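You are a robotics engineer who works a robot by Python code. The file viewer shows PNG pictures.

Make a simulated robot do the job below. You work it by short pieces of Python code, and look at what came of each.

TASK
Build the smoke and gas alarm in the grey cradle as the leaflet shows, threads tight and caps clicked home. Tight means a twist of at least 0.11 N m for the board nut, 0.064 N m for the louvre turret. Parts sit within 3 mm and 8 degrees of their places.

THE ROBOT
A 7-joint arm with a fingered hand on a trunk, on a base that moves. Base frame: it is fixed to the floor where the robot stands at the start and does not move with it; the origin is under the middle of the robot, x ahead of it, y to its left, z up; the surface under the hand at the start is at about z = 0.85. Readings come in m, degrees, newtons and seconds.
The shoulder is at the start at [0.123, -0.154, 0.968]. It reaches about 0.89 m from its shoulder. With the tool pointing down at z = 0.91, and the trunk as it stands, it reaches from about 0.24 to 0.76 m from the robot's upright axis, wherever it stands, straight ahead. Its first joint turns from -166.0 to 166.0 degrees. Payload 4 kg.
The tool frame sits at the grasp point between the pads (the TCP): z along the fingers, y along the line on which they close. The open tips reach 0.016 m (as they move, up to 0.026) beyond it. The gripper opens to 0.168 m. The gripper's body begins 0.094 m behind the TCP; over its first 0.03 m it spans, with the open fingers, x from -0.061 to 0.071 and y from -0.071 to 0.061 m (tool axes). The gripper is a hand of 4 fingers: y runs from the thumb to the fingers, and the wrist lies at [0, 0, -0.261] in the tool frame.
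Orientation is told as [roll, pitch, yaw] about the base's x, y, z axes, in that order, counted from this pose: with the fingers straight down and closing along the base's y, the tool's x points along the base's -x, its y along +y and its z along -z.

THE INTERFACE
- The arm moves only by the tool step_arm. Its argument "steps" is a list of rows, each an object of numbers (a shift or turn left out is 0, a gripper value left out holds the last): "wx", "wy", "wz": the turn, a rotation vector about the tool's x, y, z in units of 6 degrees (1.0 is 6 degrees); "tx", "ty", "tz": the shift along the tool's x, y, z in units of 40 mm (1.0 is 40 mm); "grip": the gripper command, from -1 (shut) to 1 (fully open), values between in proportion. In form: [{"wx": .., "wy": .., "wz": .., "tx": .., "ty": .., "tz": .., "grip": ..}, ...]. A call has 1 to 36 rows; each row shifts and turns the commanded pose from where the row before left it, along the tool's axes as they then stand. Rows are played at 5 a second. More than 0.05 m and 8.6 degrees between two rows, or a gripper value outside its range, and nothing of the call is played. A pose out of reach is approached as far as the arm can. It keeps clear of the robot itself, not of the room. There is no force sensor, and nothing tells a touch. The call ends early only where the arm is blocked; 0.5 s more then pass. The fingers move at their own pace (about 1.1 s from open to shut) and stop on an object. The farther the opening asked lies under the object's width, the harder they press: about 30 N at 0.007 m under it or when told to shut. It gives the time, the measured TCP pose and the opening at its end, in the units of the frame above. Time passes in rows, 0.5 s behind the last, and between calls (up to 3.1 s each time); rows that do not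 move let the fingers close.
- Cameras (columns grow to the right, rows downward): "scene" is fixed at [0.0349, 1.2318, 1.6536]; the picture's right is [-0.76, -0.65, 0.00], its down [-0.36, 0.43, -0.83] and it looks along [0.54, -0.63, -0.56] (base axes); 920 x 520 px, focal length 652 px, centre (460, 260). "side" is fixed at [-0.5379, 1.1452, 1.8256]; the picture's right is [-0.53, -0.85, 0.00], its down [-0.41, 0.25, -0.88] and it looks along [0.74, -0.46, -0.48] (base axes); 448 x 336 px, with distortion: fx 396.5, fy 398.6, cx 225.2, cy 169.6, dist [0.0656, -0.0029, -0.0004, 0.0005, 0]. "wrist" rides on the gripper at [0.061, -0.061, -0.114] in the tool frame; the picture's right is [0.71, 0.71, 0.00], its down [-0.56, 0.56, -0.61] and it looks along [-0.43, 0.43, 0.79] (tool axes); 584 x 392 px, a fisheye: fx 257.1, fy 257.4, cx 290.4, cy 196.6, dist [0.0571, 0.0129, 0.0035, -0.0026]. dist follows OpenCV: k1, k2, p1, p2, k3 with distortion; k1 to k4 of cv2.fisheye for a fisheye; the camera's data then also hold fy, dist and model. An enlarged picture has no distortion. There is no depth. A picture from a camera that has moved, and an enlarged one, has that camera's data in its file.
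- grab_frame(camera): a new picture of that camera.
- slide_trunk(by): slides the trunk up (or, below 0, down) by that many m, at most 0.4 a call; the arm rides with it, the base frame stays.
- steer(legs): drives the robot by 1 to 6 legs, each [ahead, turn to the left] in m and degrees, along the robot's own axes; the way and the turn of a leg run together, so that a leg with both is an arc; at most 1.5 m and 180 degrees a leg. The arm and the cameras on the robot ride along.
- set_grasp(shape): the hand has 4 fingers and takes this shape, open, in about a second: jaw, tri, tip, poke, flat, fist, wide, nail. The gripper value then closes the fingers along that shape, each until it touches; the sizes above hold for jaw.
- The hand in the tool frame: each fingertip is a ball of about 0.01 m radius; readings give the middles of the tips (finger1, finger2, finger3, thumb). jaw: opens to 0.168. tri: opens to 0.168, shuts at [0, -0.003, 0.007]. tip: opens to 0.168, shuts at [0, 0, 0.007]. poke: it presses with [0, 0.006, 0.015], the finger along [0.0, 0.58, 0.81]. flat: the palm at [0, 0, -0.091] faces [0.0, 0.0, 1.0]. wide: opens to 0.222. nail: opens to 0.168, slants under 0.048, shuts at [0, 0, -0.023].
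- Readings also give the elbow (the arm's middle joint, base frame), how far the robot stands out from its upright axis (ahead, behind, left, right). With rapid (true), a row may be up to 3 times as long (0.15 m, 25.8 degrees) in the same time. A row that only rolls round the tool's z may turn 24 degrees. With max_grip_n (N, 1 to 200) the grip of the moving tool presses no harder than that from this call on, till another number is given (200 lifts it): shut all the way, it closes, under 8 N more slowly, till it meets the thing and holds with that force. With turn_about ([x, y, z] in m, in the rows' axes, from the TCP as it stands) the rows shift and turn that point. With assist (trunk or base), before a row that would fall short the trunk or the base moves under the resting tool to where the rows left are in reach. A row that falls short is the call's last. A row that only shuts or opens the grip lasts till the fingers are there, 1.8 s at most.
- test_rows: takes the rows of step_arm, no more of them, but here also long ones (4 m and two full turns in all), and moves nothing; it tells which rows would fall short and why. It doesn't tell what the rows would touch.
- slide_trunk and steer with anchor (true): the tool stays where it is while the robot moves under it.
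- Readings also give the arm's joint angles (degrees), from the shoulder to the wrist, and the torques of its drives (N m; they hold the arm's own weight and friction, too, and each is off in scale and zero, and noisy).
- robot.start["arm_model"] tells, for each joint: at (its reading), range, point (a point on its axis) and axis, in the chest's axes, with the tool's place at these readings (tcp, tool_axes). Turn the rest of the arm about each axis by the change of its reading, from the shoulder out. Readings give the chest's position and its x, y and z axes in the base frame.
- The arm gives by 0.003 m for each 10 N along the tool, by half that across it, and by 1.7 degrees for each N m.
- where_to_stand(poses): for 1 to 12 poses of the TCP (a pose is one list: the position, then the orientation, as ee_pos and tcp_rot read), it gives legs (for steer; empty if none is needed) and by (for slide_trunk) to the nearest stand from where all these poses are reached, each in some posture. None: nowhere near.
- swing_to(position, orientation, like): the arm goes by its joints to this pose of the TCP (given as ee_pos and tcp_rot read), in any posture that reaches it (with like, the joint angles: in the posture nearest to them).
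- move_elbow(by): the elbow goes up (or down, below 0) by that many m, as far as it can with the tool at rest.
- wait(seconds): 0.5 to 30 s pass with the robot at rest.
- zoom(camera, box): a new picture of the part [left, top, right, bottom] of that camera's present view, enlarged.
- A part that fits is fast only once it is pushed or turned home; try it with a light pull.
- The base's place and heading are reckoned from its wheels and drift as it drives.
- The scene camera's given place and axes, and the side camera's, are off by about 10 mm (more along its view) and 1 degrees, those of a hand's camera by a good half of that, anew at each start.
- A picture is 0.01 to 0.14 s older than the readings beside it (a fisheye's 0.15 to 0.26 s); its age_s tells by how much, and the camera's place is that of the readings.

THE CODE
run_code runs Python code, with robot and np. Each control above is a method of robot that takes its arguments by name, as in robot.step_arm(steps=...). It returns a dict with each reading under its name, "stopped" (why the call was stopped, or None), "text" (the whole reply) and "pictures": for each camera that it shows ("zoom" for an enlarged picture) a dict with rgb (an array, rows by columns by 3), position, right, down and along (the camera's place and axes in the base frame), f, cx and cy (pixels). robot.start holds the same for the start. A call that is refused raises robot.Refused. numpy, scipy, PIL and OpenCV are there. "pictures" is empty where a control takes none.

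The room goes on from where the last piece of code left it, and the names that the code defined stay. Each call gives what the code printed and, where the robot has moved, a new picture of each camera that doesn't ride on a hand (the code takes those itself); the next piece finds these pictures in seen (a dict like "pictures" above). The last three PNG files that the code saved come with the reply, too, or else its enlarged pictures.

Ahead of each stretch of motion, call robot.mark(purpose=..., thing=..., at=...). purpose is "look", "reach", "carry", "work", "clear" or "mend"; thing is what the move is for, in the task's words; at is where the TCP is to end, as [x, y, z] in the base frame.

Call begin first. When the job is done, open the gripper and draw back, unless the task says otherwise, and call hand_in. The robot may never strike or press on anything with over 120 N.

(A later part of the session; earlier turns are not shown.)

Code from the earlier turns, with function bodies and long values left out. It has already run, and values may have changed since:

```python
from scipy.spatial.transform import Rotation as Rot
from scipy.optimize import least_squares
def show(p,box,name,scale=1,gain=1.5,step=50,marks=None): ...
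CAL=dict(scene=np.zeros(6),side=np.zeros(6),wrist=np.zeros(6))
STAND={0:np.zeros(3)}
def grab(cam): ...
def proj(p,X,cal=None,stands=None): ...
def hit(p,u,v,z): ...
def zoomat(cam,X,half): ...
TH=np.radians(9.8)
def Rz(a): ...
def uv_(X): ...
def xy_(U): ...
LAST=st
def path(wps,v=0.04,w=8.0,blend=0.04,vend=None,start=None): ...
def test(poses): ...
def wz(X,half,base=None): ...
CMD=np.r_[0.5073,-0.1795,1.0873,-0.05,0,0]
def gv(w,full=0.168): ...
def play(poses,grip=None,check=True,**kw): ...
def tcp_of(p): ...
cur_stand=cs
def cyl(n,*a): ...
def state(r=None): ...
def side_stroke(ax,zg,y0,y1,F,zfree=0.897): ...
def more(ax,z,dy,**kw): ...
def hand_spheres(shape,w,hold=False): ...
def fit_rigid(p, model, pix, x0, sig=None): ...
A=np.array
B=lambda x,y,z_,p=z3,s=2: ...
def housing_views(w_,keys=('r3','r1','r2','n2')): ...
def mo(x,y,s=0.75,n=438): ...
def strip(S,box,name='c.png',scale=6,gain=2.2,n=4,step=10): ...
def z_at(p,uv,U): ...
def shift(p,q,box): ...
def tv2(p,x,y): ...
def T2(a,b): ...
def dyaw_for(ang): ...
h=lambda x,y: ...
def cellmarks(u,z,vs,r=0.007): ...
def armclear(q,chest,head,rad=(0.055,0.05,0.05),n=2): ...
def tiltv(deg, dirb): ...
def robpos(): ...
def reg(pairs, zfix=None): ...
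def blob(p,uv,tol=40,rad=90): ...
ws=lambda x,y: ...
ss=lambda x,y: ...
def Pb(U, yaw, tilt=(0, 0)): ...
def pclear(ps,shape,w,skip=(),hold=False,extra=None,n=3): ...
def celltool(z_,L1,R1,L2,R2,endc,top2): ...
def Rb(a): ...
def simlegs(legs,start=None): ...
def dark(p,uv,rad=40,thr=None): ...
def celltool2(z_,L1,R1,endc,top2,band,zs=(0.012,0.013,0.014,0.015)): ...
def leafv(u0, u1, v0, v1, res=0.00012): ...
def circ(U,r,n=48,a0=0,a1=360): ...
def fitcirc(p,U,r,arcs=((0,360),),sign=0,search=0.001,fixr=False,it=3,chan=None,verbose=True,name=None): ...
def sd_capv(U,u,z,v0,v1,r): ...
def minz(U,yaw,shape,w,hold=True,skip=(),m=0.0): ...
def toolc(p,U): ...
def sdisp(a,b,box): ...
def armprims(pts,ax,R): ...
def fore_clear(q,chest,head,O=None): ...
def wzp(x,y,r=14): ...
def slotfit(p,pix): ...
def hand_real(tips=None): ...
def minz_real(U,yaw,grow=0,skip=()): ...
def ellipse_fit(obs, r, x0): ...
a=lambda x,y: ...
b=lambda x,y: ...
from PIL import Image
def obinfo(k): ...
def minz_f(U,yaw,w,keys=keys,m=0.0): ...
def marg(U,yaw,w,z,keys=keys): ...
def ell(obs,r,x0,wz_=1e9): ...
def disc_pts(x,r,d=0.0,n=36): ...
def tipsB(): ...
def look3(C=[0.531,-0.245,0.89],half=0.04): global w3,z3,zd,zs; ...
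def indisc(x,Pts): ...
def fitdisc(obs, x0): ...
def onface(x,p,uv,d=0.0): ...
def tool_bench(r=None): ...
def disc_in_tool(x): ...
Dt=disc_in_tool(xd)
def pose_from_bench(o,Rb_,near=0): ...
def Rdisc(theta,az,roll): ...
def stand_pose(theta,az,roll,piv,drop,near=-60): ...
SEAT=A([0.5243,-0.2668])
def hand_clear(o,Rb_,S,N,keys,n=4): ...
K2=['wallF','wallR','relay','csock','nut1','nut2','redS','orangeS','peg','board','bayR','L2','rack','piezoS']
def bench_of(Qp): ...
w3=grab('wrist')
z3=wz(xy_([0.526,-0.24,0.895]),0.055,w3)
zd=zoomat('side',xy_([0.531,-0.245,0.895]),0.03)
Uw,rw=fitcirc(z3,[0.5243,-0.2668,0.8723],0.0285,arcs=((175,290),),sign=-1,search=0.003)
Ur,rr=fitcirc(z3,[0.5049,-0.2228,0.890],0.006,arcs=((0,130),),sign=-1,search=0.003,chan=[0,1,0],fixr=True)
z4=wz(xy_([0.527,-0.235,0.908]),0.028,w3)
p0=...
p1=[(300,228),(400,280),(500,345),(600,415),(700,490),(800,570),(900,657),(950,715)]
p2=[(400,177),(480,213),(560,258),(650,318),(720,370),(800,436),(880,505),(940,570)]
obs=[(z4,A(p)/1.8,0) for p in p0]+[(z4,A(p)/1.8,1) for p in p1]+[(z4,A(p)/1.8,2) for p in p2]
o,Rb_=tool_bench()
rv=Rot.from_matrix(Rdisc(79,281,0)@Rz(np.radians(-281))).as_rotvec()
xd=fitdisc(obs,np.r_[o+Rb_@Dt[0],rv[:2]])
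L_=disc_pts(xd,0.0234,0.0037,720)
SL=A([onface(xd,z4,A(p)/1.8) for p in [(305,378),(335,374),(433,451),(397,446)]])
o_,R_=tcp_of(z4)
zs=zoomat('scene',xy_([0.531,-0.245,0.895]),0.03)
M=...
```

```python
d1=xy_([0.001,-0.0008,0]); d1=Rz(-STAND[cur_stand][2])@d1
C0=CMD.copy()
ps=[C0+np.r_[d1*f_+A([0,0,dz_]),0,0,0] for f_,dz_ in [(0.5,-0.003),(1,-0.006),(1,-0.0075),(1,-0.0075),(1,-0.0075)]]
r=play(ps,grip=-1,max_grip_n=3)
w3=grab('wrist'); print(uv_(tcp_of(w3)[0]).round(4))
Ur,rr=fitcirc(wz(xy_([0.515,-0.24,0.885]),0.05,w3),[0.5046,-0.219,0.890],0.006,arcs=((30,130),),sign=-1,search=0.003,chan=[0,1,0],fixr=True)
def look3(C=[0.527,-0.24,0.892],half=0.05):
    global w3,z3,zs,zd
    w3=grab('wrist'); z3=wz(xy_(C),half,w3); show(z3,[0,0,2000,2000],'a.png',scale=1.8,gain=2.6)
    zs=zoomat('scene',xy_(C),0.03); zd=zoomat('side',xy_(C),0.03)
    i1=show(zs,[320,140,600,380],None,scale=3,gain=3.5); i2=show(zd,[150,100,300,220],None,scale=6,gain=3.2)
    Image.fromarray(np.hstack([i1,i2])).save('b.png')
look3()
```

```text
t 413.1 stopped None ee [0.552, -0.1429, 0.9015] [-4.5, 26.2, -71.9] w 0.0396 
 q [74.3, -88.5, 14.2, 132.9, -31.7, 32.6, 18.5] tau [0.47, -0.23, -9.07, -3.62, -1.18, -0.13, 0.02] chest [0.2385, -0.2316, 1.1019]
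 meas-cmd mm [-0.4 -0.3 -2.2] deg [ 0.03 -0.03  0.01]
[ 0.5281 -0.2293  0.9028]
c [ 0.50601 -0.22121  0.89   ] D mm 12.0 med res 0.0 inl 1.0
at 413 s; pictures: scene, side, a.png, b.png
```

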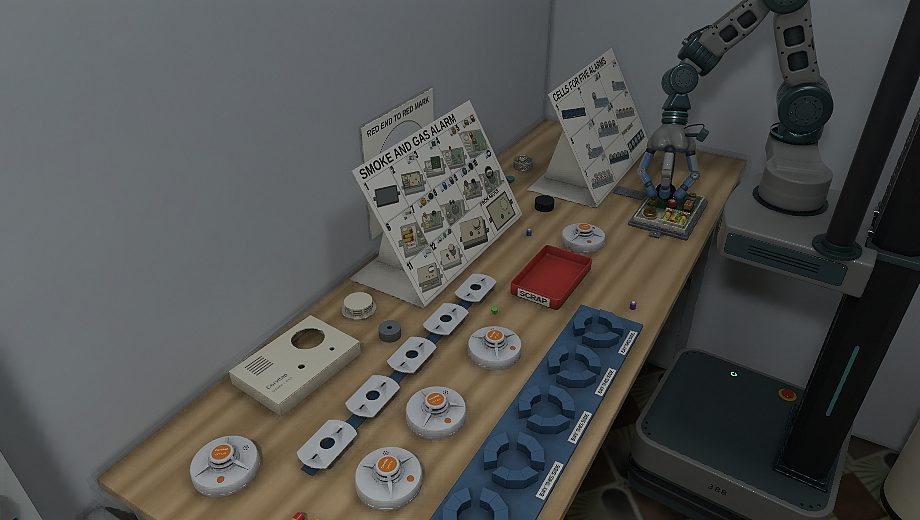

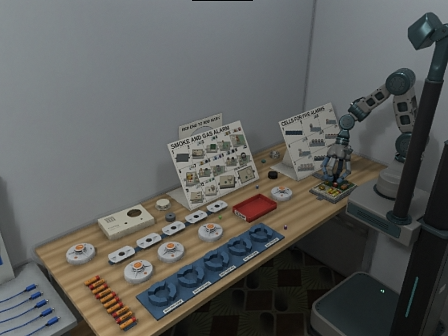

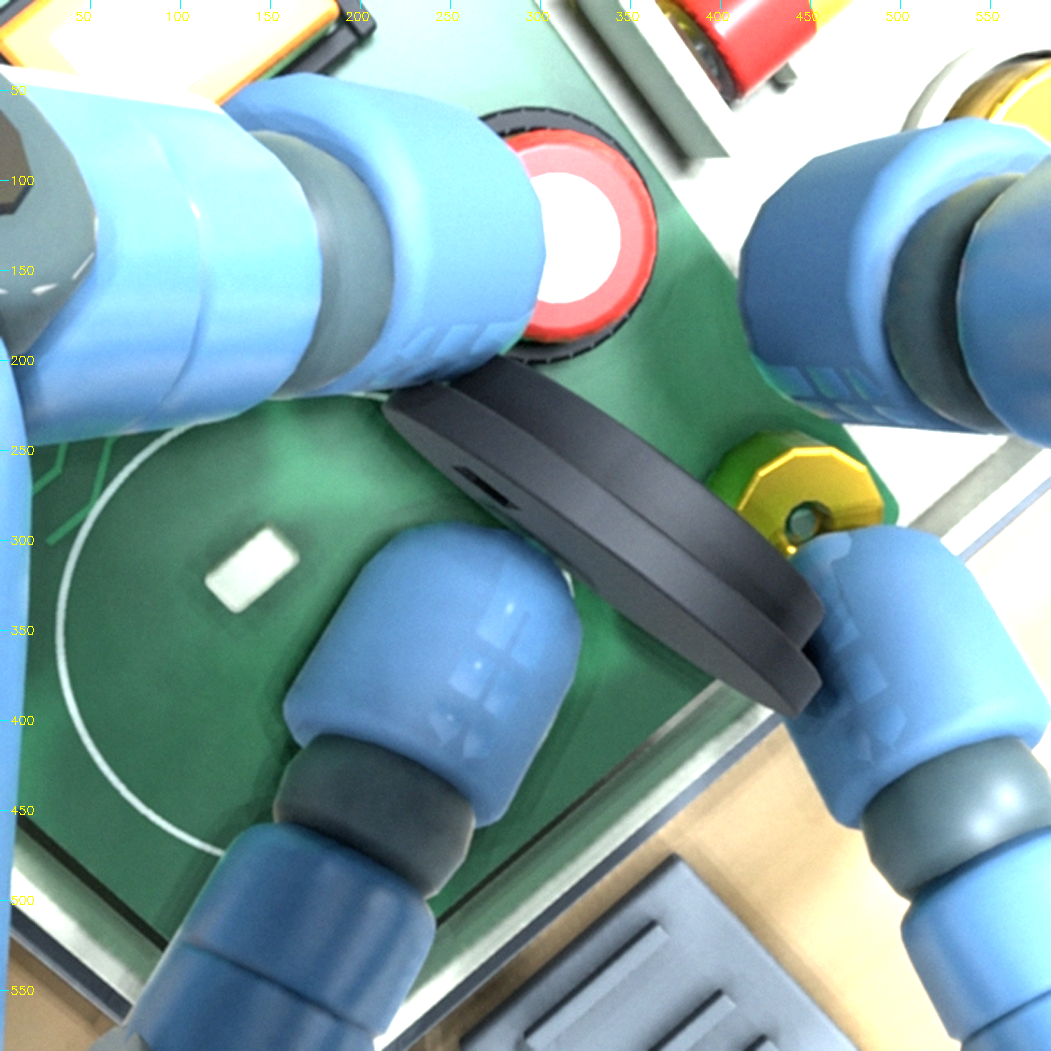

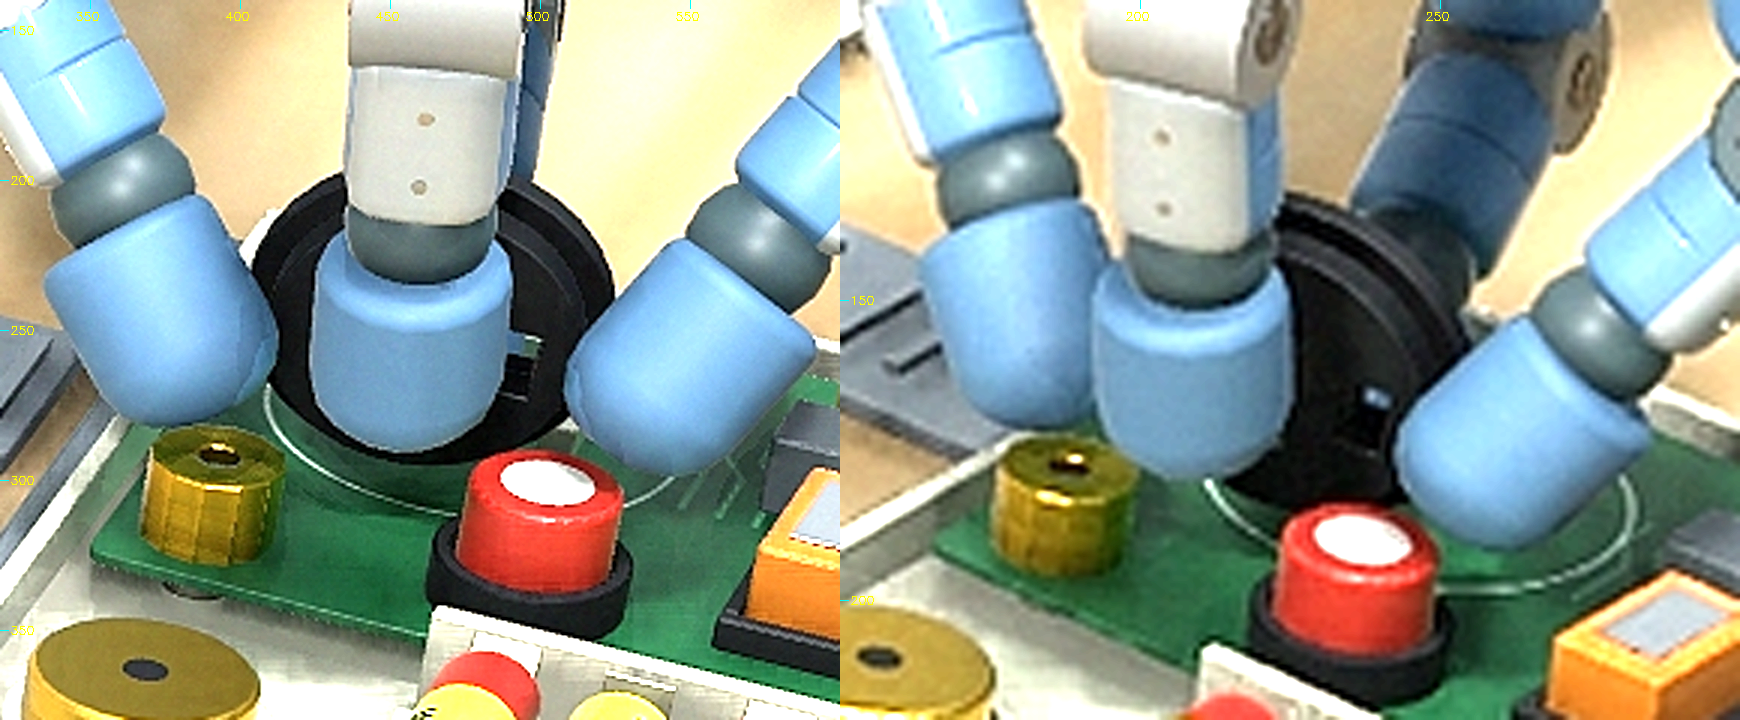

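```python
C0=CMD.copy()
ps=[C0+A([0,0,0.0005,0,0,0]),C0+A([0,0,0.002,0,0,0])]
r=play(ps,grip=gv(0.053),max_grip_n=200); state()
look3()
```

```text
t 414.5 stopped None ee [0.5517, -0.1427, 0.9041] [-4.5, 26.2, -71.9] w 0.0546 
 q [74.3, -88.5, 13.9, 132.8, -31.8, 32.9, 18.7] tau [0.33, -0.03, -8.79, -3.7, -1.28, -0.01, 0.01] chest [0.2386, -0.2316, 1.1019]
 meas-cmd mm [-0.7 -0.1 -1.6] deg [ 0.03 -0.03  0.01]
tips [[36.1, 0.0, 6.2], [-0.3, 35.0, 6.0], [-36.1, 0.6, 7.5], [-0.4, -35.5, 6.0]]
at 414 s; pictures: scene, side, a.png, b.png
```

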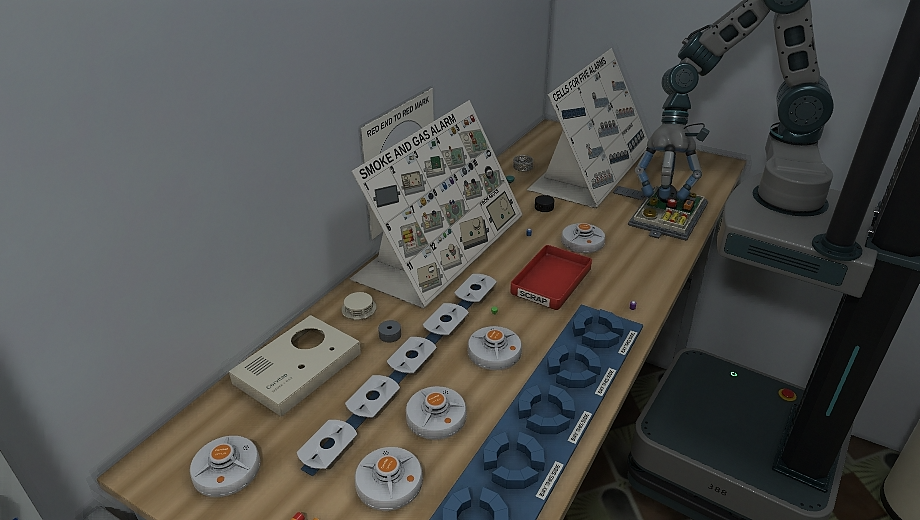

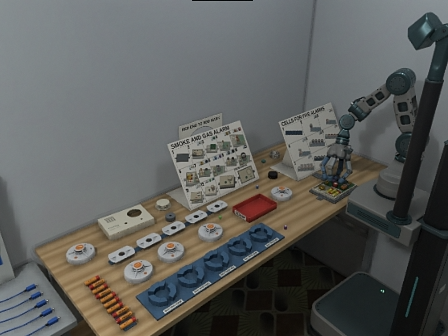

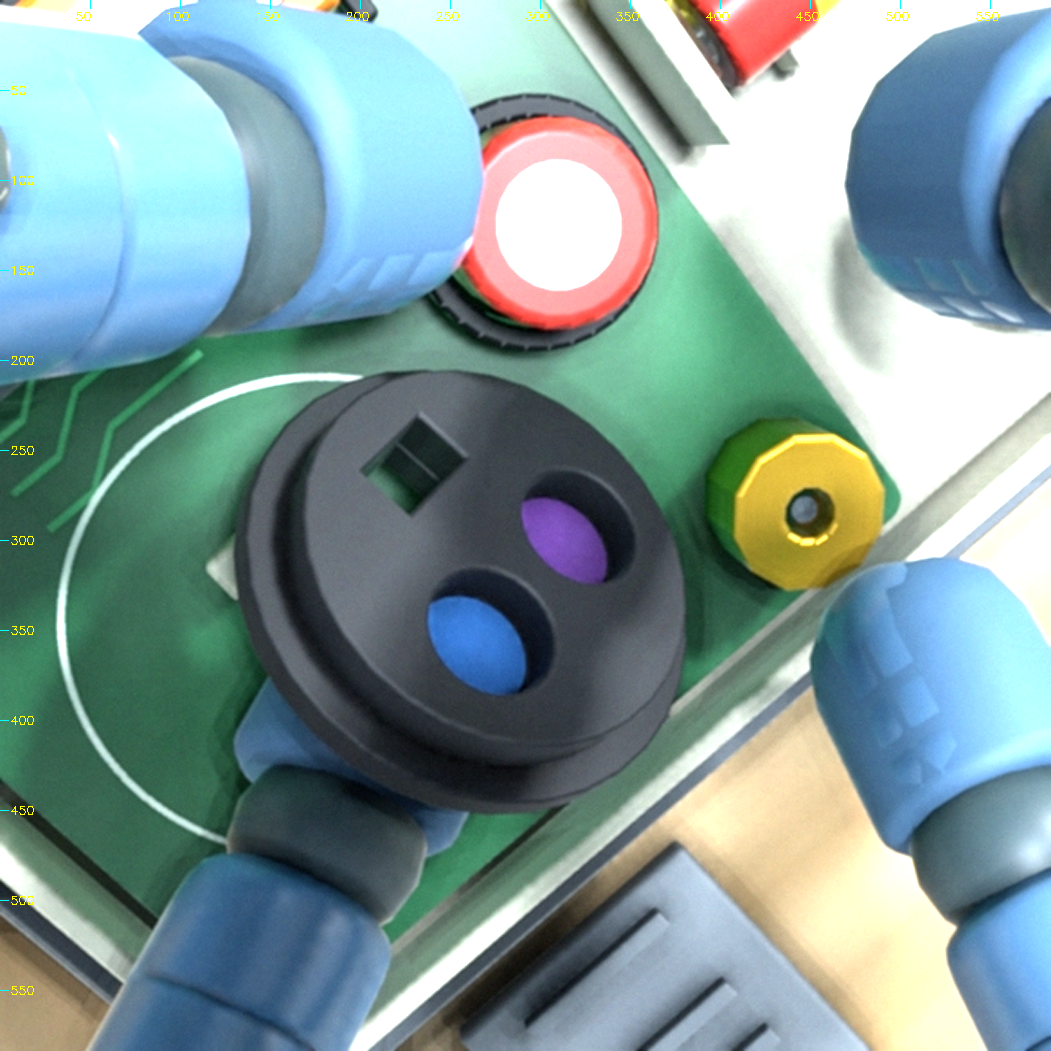

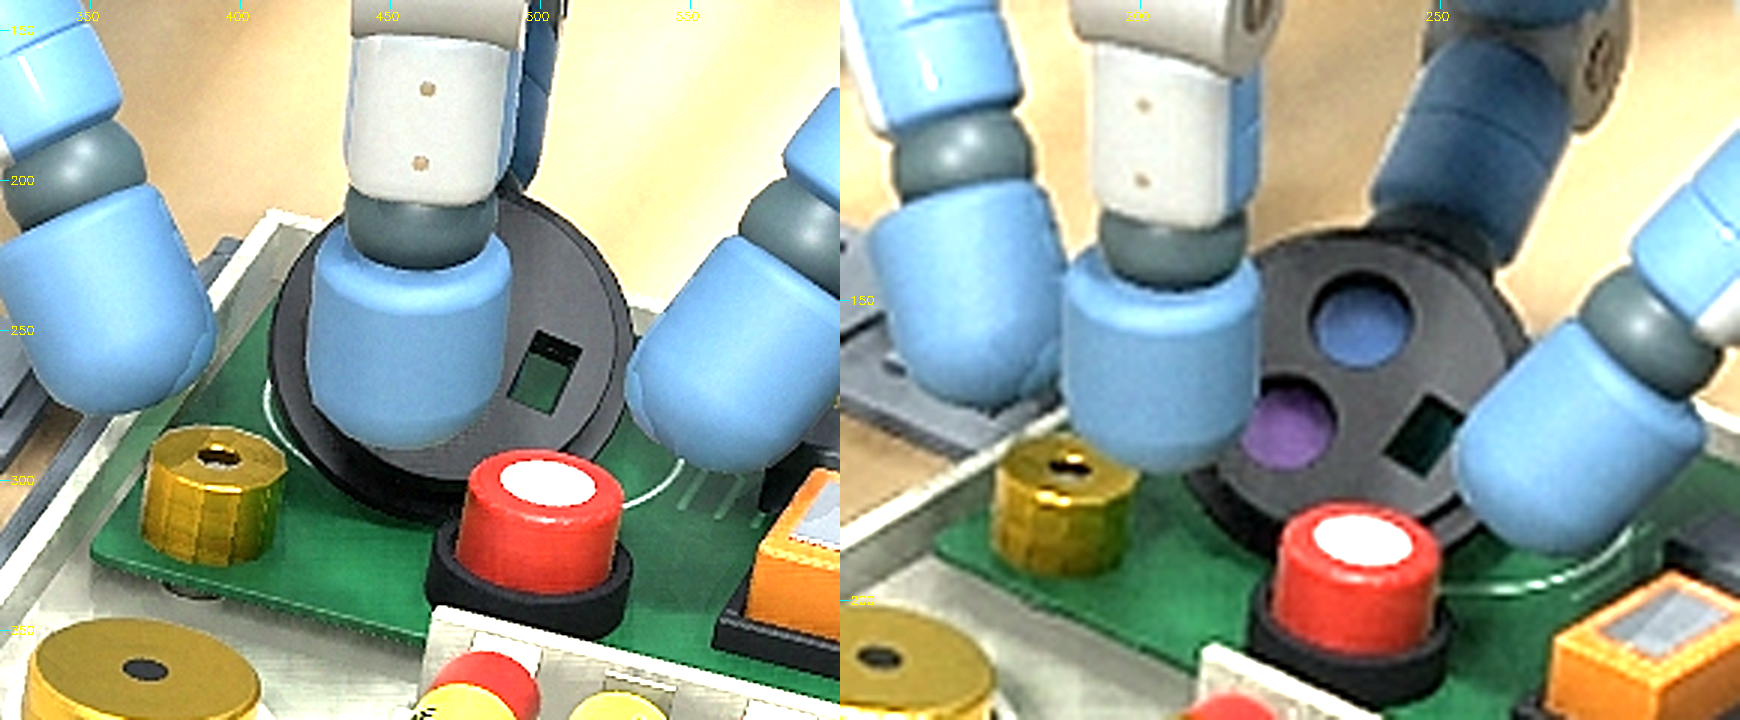

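```python
def disc_up(x,r,h,n=36):  # right side up: x[:3] = centre of flange bottom, h above it
    return disc_pts(x,r,-h,n)
def fitup(obs,x0,sz=None):
    rings=[(0.0234,0.0),(0.0234,0.0037),(0.020,0.0093)]
    def f(x):
        out=[]; cache={}
        for p,uv,k in obs:
            if (id(p),k) not in cache: cache[id(p),k]=proj(p,disc_up(x,rings[k][0],rings[k][1],1440)@Rz(TH).T)
            q=cache[id(p),k]; d=np.linalg.norm(q-uv,axis=1); i=d.argmin(); t_=q[(i+1)%1440]-q[i-1]; t_/=np.linalg.norm(t_); e=uv-q[i]; out.append(t_[0]*e[1]-t_[1]*e[0])
        return A(out)
    s=least_squares(f,x0,x_scale=[1e-3]*3+[.02]*2); n=Rot.from_rotvec([s.x[3],s.x[4],0]).apply([0,0,1])
    print(s.x[:3].round(4),'tilt',np.degrees(np.arccos(n[2])).round(1),'normal az',np.degrees(np.arctan2(n[1],n[0])).round(1),'rms',np.sqrt((s.fun**2).mean()).round(2)); return s.x
p2=[(450,372),(520,388),(600,448),(660,530),(685,615),(665,690),(600,735),(540,742),(450,718),(370,655),(320,575),(305,505),(322,435),(370,390)]
p0=[(237,530),(245,620),(290,705),(360,768),(440,803),(520,812),(270,450)]
obs=[(z3,A(p)/1.8,2) for p in p2]+[(z3,A(p)/1.8,0) for p in p0]
xu=fitup(obs,A([0.532,-0.25,0.889,-0.75,0.0]))
L_=disc_up(xu,0.0234,0,720); print('low',L_[L_[:,2].argmin()].round(4),'high',L_[L_[:,2].argmax()].round(4))
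def tipsV(p):
    o_,R_=tcp_of(p); return A([uv_(t_) for t_ in o_+A(LAST['fingertips'])@R_.T])
print(tipsV(z3).round(4)); print((indisc(xu,tipsV(z3))*1000).round(1))
Uw,rw=fitcirc(z3,[0.5243,-0.2668,0.8723],0.0285,arcs=((160,270),),sign=-1,search=0.003)
SL=A([onface(xu,z3,A(p)/1.8,-0.0093) for p in [(361,470),(420,411),(468,455),(413,515)]]); l_=indisc(xu,SL).mean(0); print(l_,np.degrees(np.arctan2(l_[1],l_[0])))
M=np.vstack([disc_up(xu,0.0234,0),disc_up(xu,0.0234,0.0037),disc_up(xu,0.02,0.0093)])
show(z3,[0,0,2000,2000],'a.png',scale=1.6,gain=2.6,marks=proj(z3,M@Rz(TH).T))
show(zs,[320,140,600,380],'b.png',scale=3,gain=3.5,marks=proj(zs,M@Rz(TH).T))
```

```text
[ 0.5272 -0.2504  0.8899] tilt 48.5 normal az 111.6 rms 1.28
low [ 0.5215 -0.236   0.8723] high [ 0.5329 -0.2649  0.9074]
[[ 0.5212 -0.194   0.914 ]
 [ 0.5607 -0.2195  0.8956]
 [ 0.532  -0.2573  0.8809]
 [ 0.4917 -0.2334  0.9006]]
[[  7.4  22.4  56.9]
 [ 37.1  21.7  16.1]
 [  1.3   1.9 -12. ]
 [-28.9   0.5  28.7]]
c [ 0.52524 -0.26519  0.8723 ] D mm 55.54 med res 0.002 inl 1.0
[-0.01184248  0.00015073  0.0093    ] 179.27079537159923
at 414 s; pictures: a.png, b.png
```

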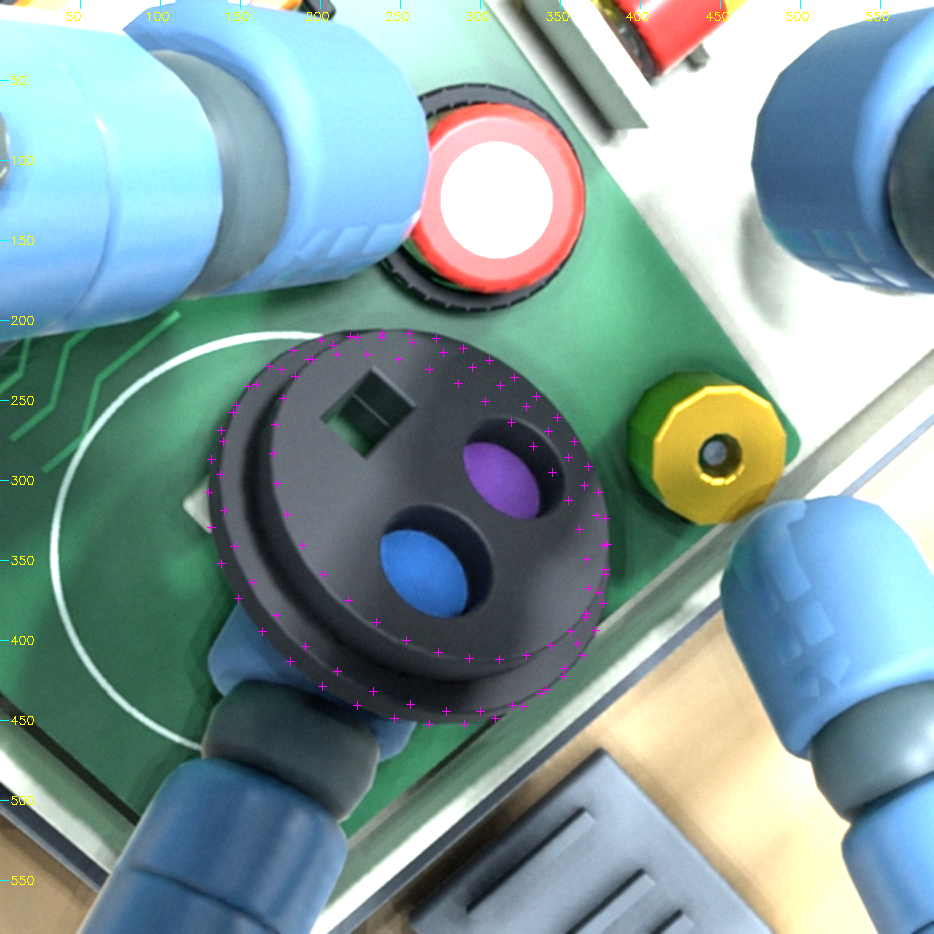

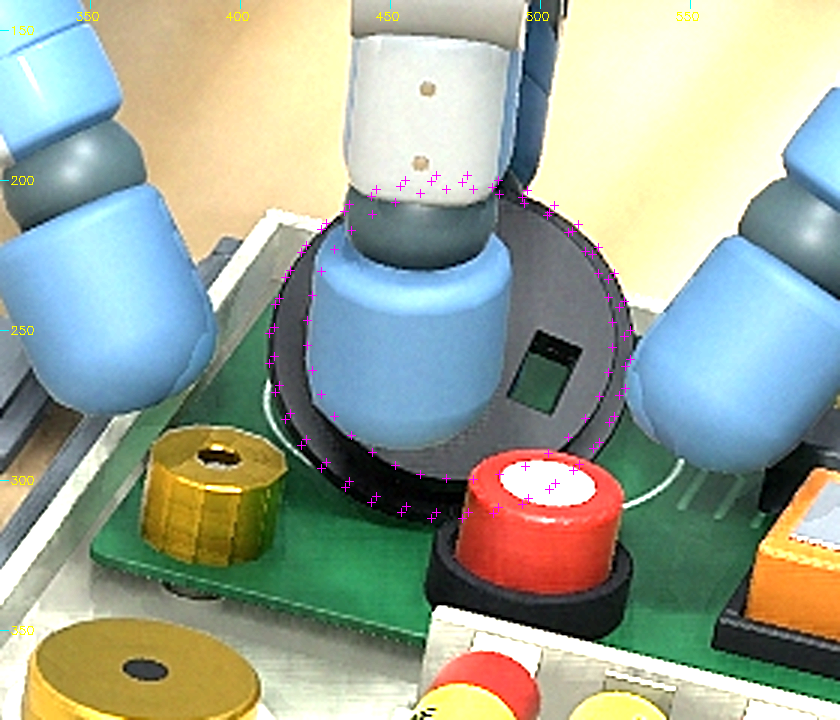

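```python
def dB(d): return np.r_[Rz(-STAND[cur_stand][2])@xy_(d),0,0,0]
ed=A([np.cos(np.radians(289)),np.sin(np.radians(289)),0])
ps=path([CMD+dB(ed*0.019+A([0,0,0.0015]))],v=0.004)
r=play(ps,max_grip_n=200)
look3([0.53,-0.255,0.885])
```

```text
t 416.1 stopped None ee [0.5631, -0.1599, 0.9066] [-4.5, 26.2, -71.9] w 0.0546 
 q [75.4, -85.6, 14.2, 131.7, -32.4, 35.3, 15.8] tau [0.63, 0.15, -8.32, -3.85, -1.19, -0.03, -0.03] chest [0.2386, -0.2317, 1.1019]
 meas-cmd mm [ 1.8 -0.5 -0.6] deg [ 0.03 -0.03  0.01]
at 416 s; pictures: scene, side, a.png, b.png
```

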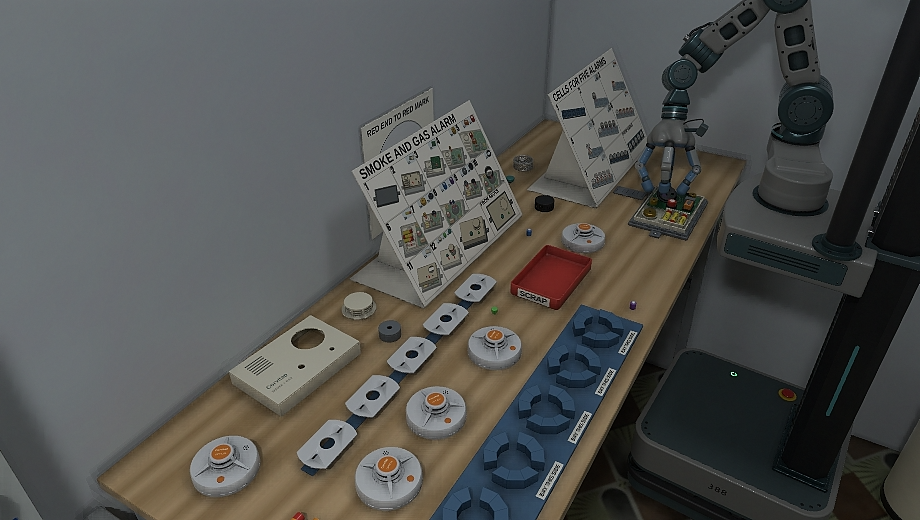

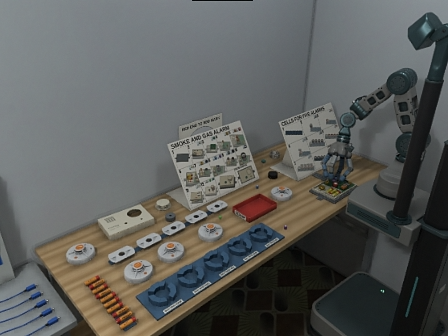

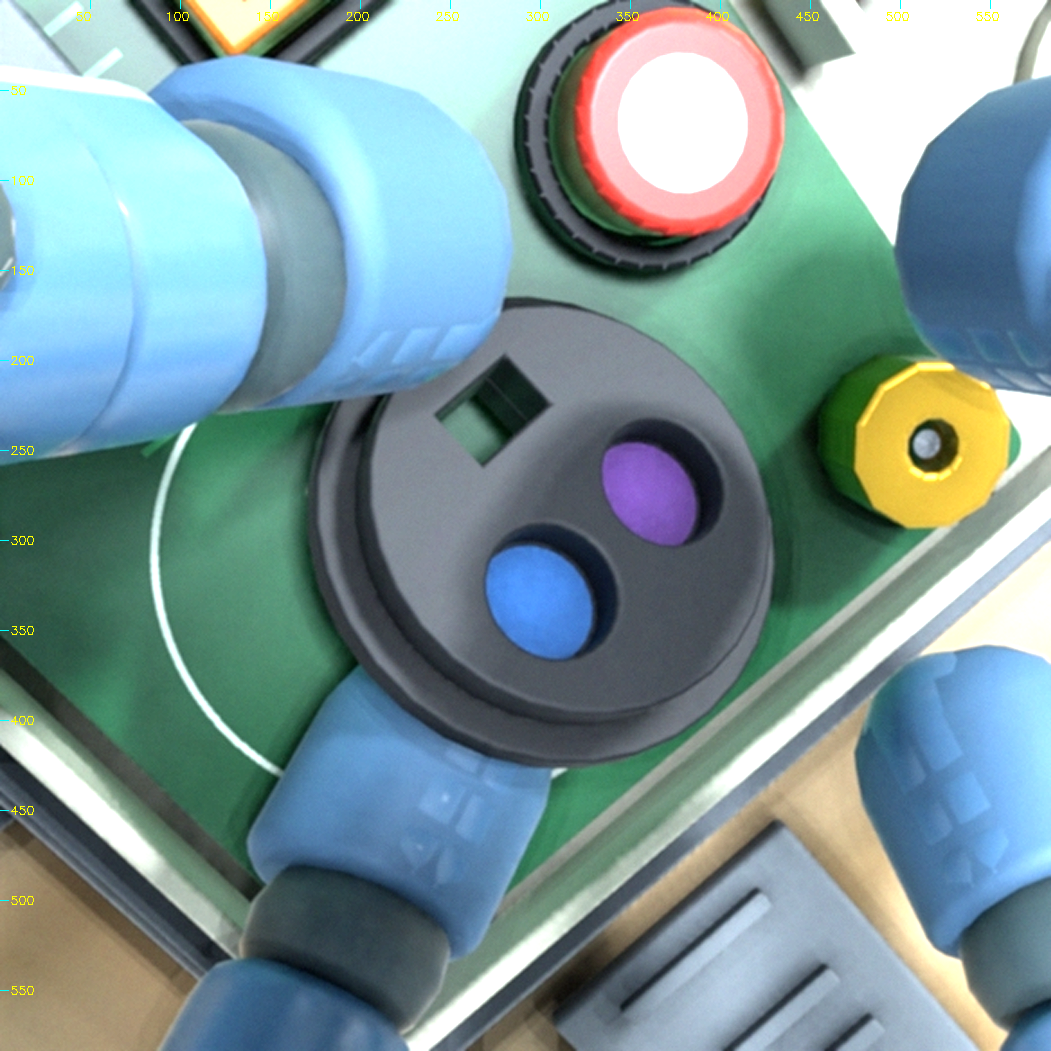

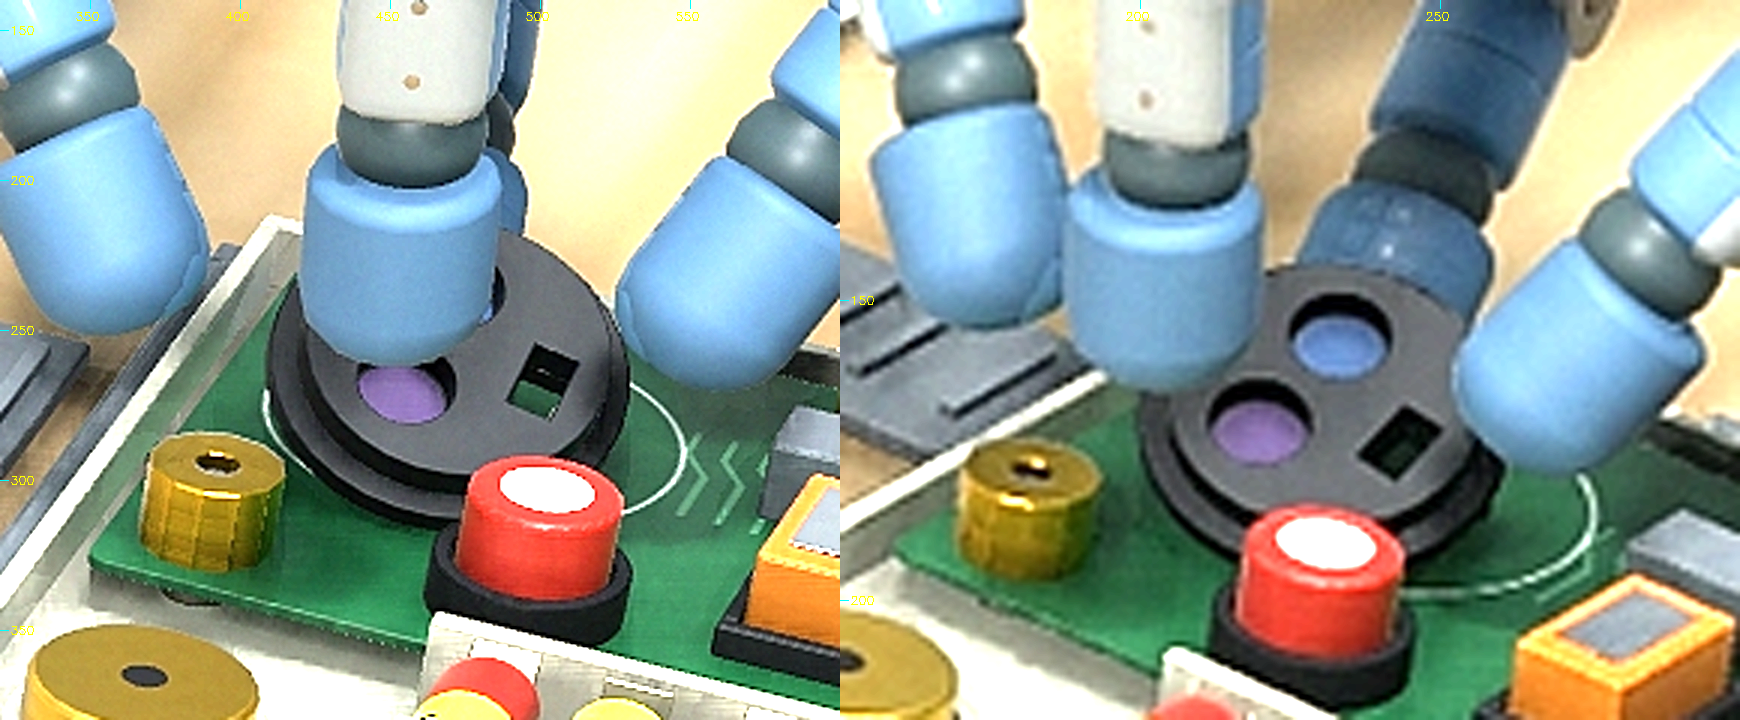

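```python
ed=A([np.cos(np.radians(286)),np.sin(np.radians(286)),0])
ps=path([CMD+dB(ed*0.018)],v=0.004)
r=play(ps,max_grip_n=200)
look3([0.528,-0.262,0.88],0.042)
```

```text
t 417.8 stopped None ee [0.5692, -0.1755, 0.9054] [-4.5, 26.2, -71.9] w 0.0546 
 q [76.5, -83.1, 15.0, 130.7, -32.7, 37.1, 13.0] tau [0.33, 0.29, -8.54, -3.8, -1.24, 0.01, -0.03] chest [0.2386, -0.2316, 1.1019]
 meas-cmd mm [ 0.3  0.3 -1.8] deg [ 0.03 -0.03  0.01]
at 418 s; pictures: scene, side, a.png, b.png
```

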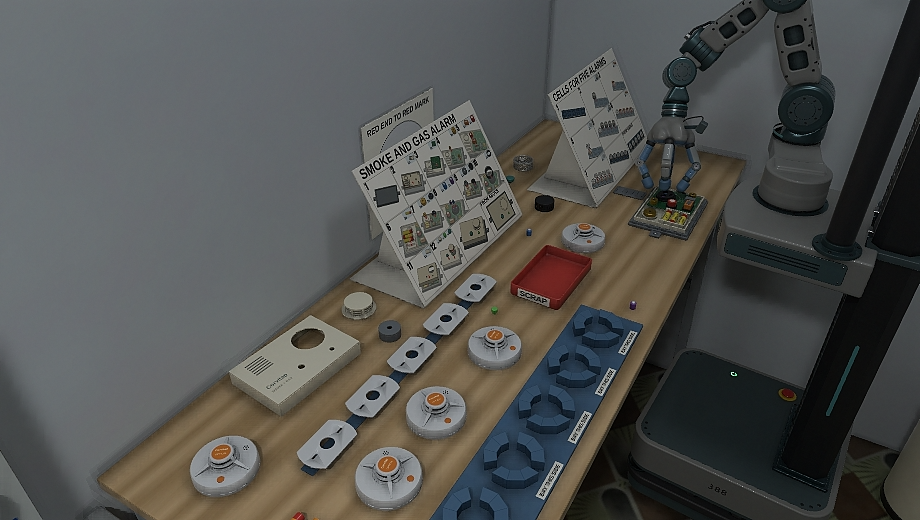

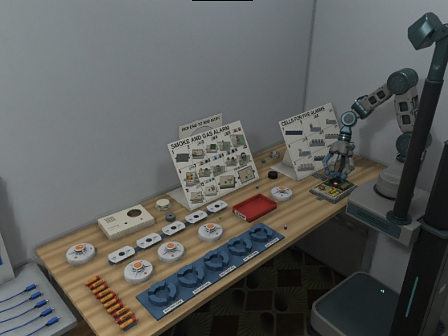

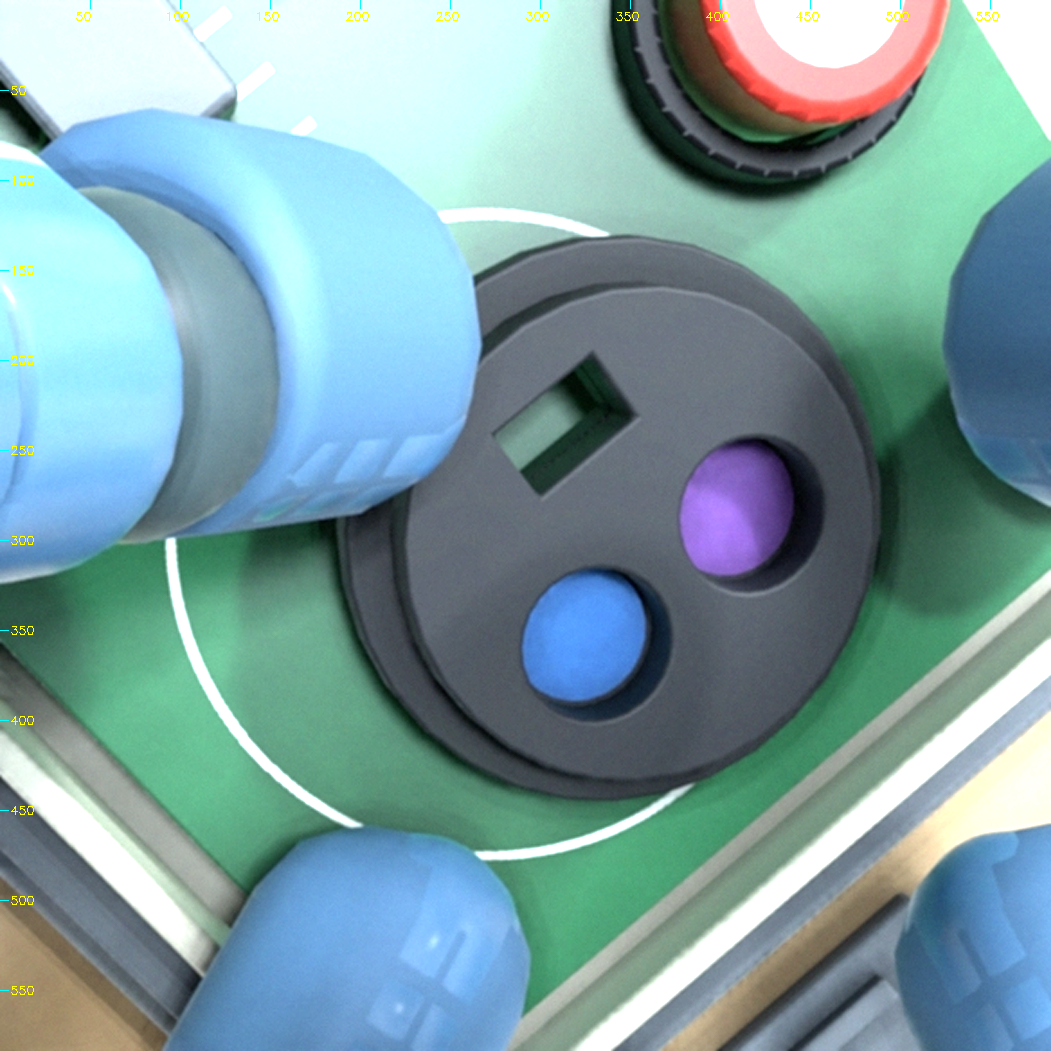

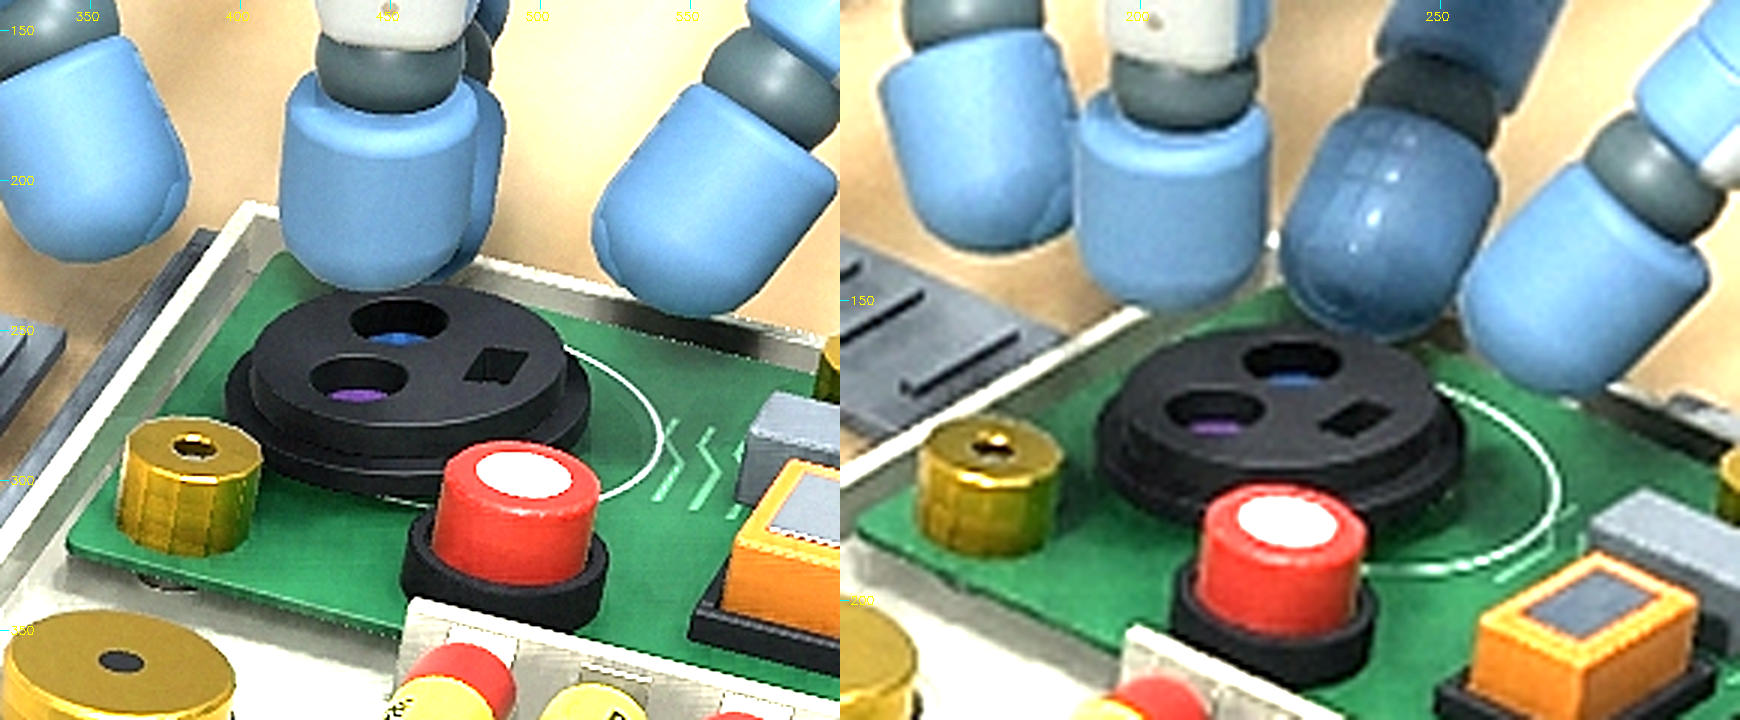

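```python
Uw,rw=fitcirc(z3,[0.5248,-0.266,0.8723],0.0279,arcs=((235,290),(125,140),(320,335)),sign=-1,search=0.002)
p2=[(650,288),(560,303),(495,348),(410,500),(407,560),(440,660),(520,745),(620,778),(700,765),(790,712),(850,630),(873,520),(850,425),(790,345),(720,302)]
p1=[(600,236),(500,263),(700,248),(770,290),(830,355),(352,530),(365,620),(420,710),(500,770)]
obs=[(z3,A(p)/1.8,2) for p in p2]+[(z3,A(p)/1.8,1) for p in p1]
xu=fitup(obs,A([0.532,-0.258,0.875,0.0,0.1]))
L_=disc_up(xu,0.0234,0,720); print('low',L_[L_[:,2].argmin()].round(4),'high',L_[L_[:,2].argmax()].round(4))
SL=A([onface(xu,z3,A(p)/1.8,-0.0093) for p in [(492,434),(592,350),(640,415),(540,497)]]); print(indisc(xu,SL).round(4)); l_=indisc(xu,SL).mean(0); print(l_,np.degrees(np.arctan2(l_[1],l_[0])))
e_=(SL[1]-SL[0]+SL[2]-SL[3]); print('slot long edge',np.degrees(np.arctan2(e_[1],e_[0])))
print('offset to seat',(Uw[:2]-xu[:2]).round(4),'tcp',uv_(tcp_of(z3)[0]).round(4))
M=np.vstack([disc_up(xu,0.0234,0),disc_up(xu,0.0234,0.0037),disc_up(xu,0.02,0.0093)])
show(z3,[0,0,2000,2000],'a.png',scale=1.6,gain=2.6,marks=np.vstack([proj(z3,M@Rz(TH).T),proj(z3,circ(Uw,rw))]))
```

```text
c [ 0.52661 -0.26441  0.8723 ] D mm 55.92 med res 0.012 inl 1.0
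[ 0.5308 -0.2556  0.8751] tilt 5.8 normal az 30.5 rms 1.7
low [ 0.5509 -0.2438  0.8728] high [ 0.5107 -0.2674  0.8775]
[[-0.0149 -0.0049  0.0093]
 [-0.0148  0.0055  0.0093]
 [-0.0084  0.0055  0.0093]
 [-0.0086 -0.0049  0.0093]]
[-0.01167401  0.00031942  0.0093    ] 178.4326711485985
slot long edge 89.31742393363893
offset to seat [-0.0042 -0.0088] tcp [ 0.5398 -0.2625  0.9073]
at 418 s; pictures: a.png
```

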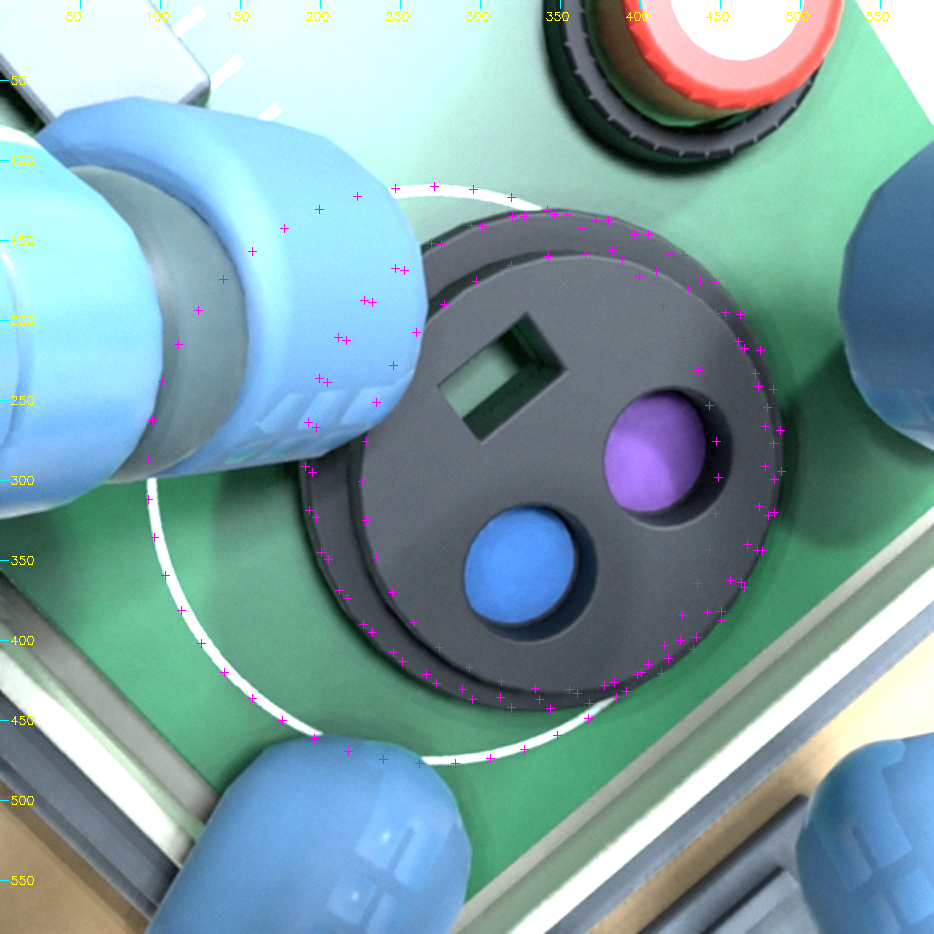

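```python
def circ_on(x,p,pts,d):
    L=indisc(x,[onface(x,p,A(q_)/1.8,d) for q_ in pts])[:,:2]; s=least_squares(lambda c:np.linalg.norm(L-c[:2],axis=1)-c[2],np.r_[L.mean(0),0.0065]); return s.x
hp=circ_on(xu,z3,[(680,520),(700,460),(760,435),(810,460),(825,510),(805,570),(745,595),(700,575)],-0.0093)
hb=circ_on(xu,z3,[(522,650),(545,590),(605,565),(655,590),(671,640),(650,695),(592,720),(540,695)],-0.0093)
print(hp.round(4),hb.round(4))
Rd=Rot.from_rotvec([xu[3],xu[4],0]).as_matrix()
HB=[xu[:3]+Rd@A([h_[0],h_[1],0.0093+0.0072]) for h_ in (hp,hb)]
off=SEAT-Uw[:2]; print('view->map',off.round(4))
HBm=A(HB)+np.r_[off,0]; print(HBm.round(4))
yawH=-35.2-0.5; tl=tiltv(19,180)
Q=Pb([0.53,-0.258,0.9],yawH,tl); o,Rb_=bench_of(Q)
T4=A([[.012,0,.007],[0,.012,.007],[-.012,0,.007],[0,-.012,.007]]); Bw=T4@Rb_.T; lo=np.argsort(Bw[:,2])[:2]; print(lo,Bw.round(4))
oT=HBm.mean(0)-Bw[lo].mean(0); print('tcp at contact',oT.round(4))
QH=Pb(oT+[0.0005,0.001,0.007],yawH,tl)
W1=CMD+(QH-CMD)*0.15; W1[2]=CMD[2]+0.014; W2=CMD+(QH-CMD)*0.7; W2[2]=0.916
ps=path([W1,W2,QH],v=0.007,w=6,blend=0.005); ws_=np.interp(np.arange(len(ps)),[0,2,7,99],[0.053,0.053,0.005,0.005])
cyl('chamberP',0.5285,-0.258,0.0234,0.8845)
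print(len(ps),[hand_clear(*bench_of(p_),*hand_spheres('jaw',w_),K2+['chamberP'],1)[0][:2] for p_,w_ in zip(ps,ws_)])
print(test(ps))
```

```text
[0.0044 0.0082 0.0066] [ 0.0039 -0.0086  0.0065]
view->map [-0.0023 -0.0024]
[[ 0.5343 -0.2489  0.8908]
 [ 0.5338 -0.2658  0.8917]]
[1 2] [[-0.0102  0.0086 -0.0039]
 [ 0.0058  0.0084 -0.0094]
 [ 0.0057 -0.0086 -0.0094]
 [-0.0104 -0.0084 -0.0038]]
tcp at contact [ 0.5283 -0.2573  0.9006]
10 [(5.3, 'chamberP'), (7.7, 'chamberP'), (11.0, 'chamberP'), (10.4, 'chamberP'), (9.8, 'chamberP'), (9.8, 'chamberP'), (9.5, 'chamberP'), (7.7, 'chamberP'), (5.3, 'chamberP'), (4.0, 'chamberP')]
every row is in reach
fingertips at the last pose, as now bent (base frame): [[0.528, -0.148, 0.909], [0.575, -0.142, 0.893], [0.583, -0.192, 0.893], [0.535, -0.199, 0.909]]
{'stopped': None, 'text': 'every row is in reach\nfingertips at the last pose, as now bent (base frame): [[0.528, -0.148, 0.909], [0.575, -0.142, 0.893], [0.583, -0.192, 0.893], [0.535, -0.199, 0.909]]', 'every row is in reach': '', 'fingertips at the last pose, as now bent (base frame)': [[0.528, -0.148, 0.909], [0.575, -0.142, 0.893], [0.583, -0.192, 0.893], [0.535, -0.199, 0.909]], 'pictures': {}}
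at 418 s; pictures: scene, side
```

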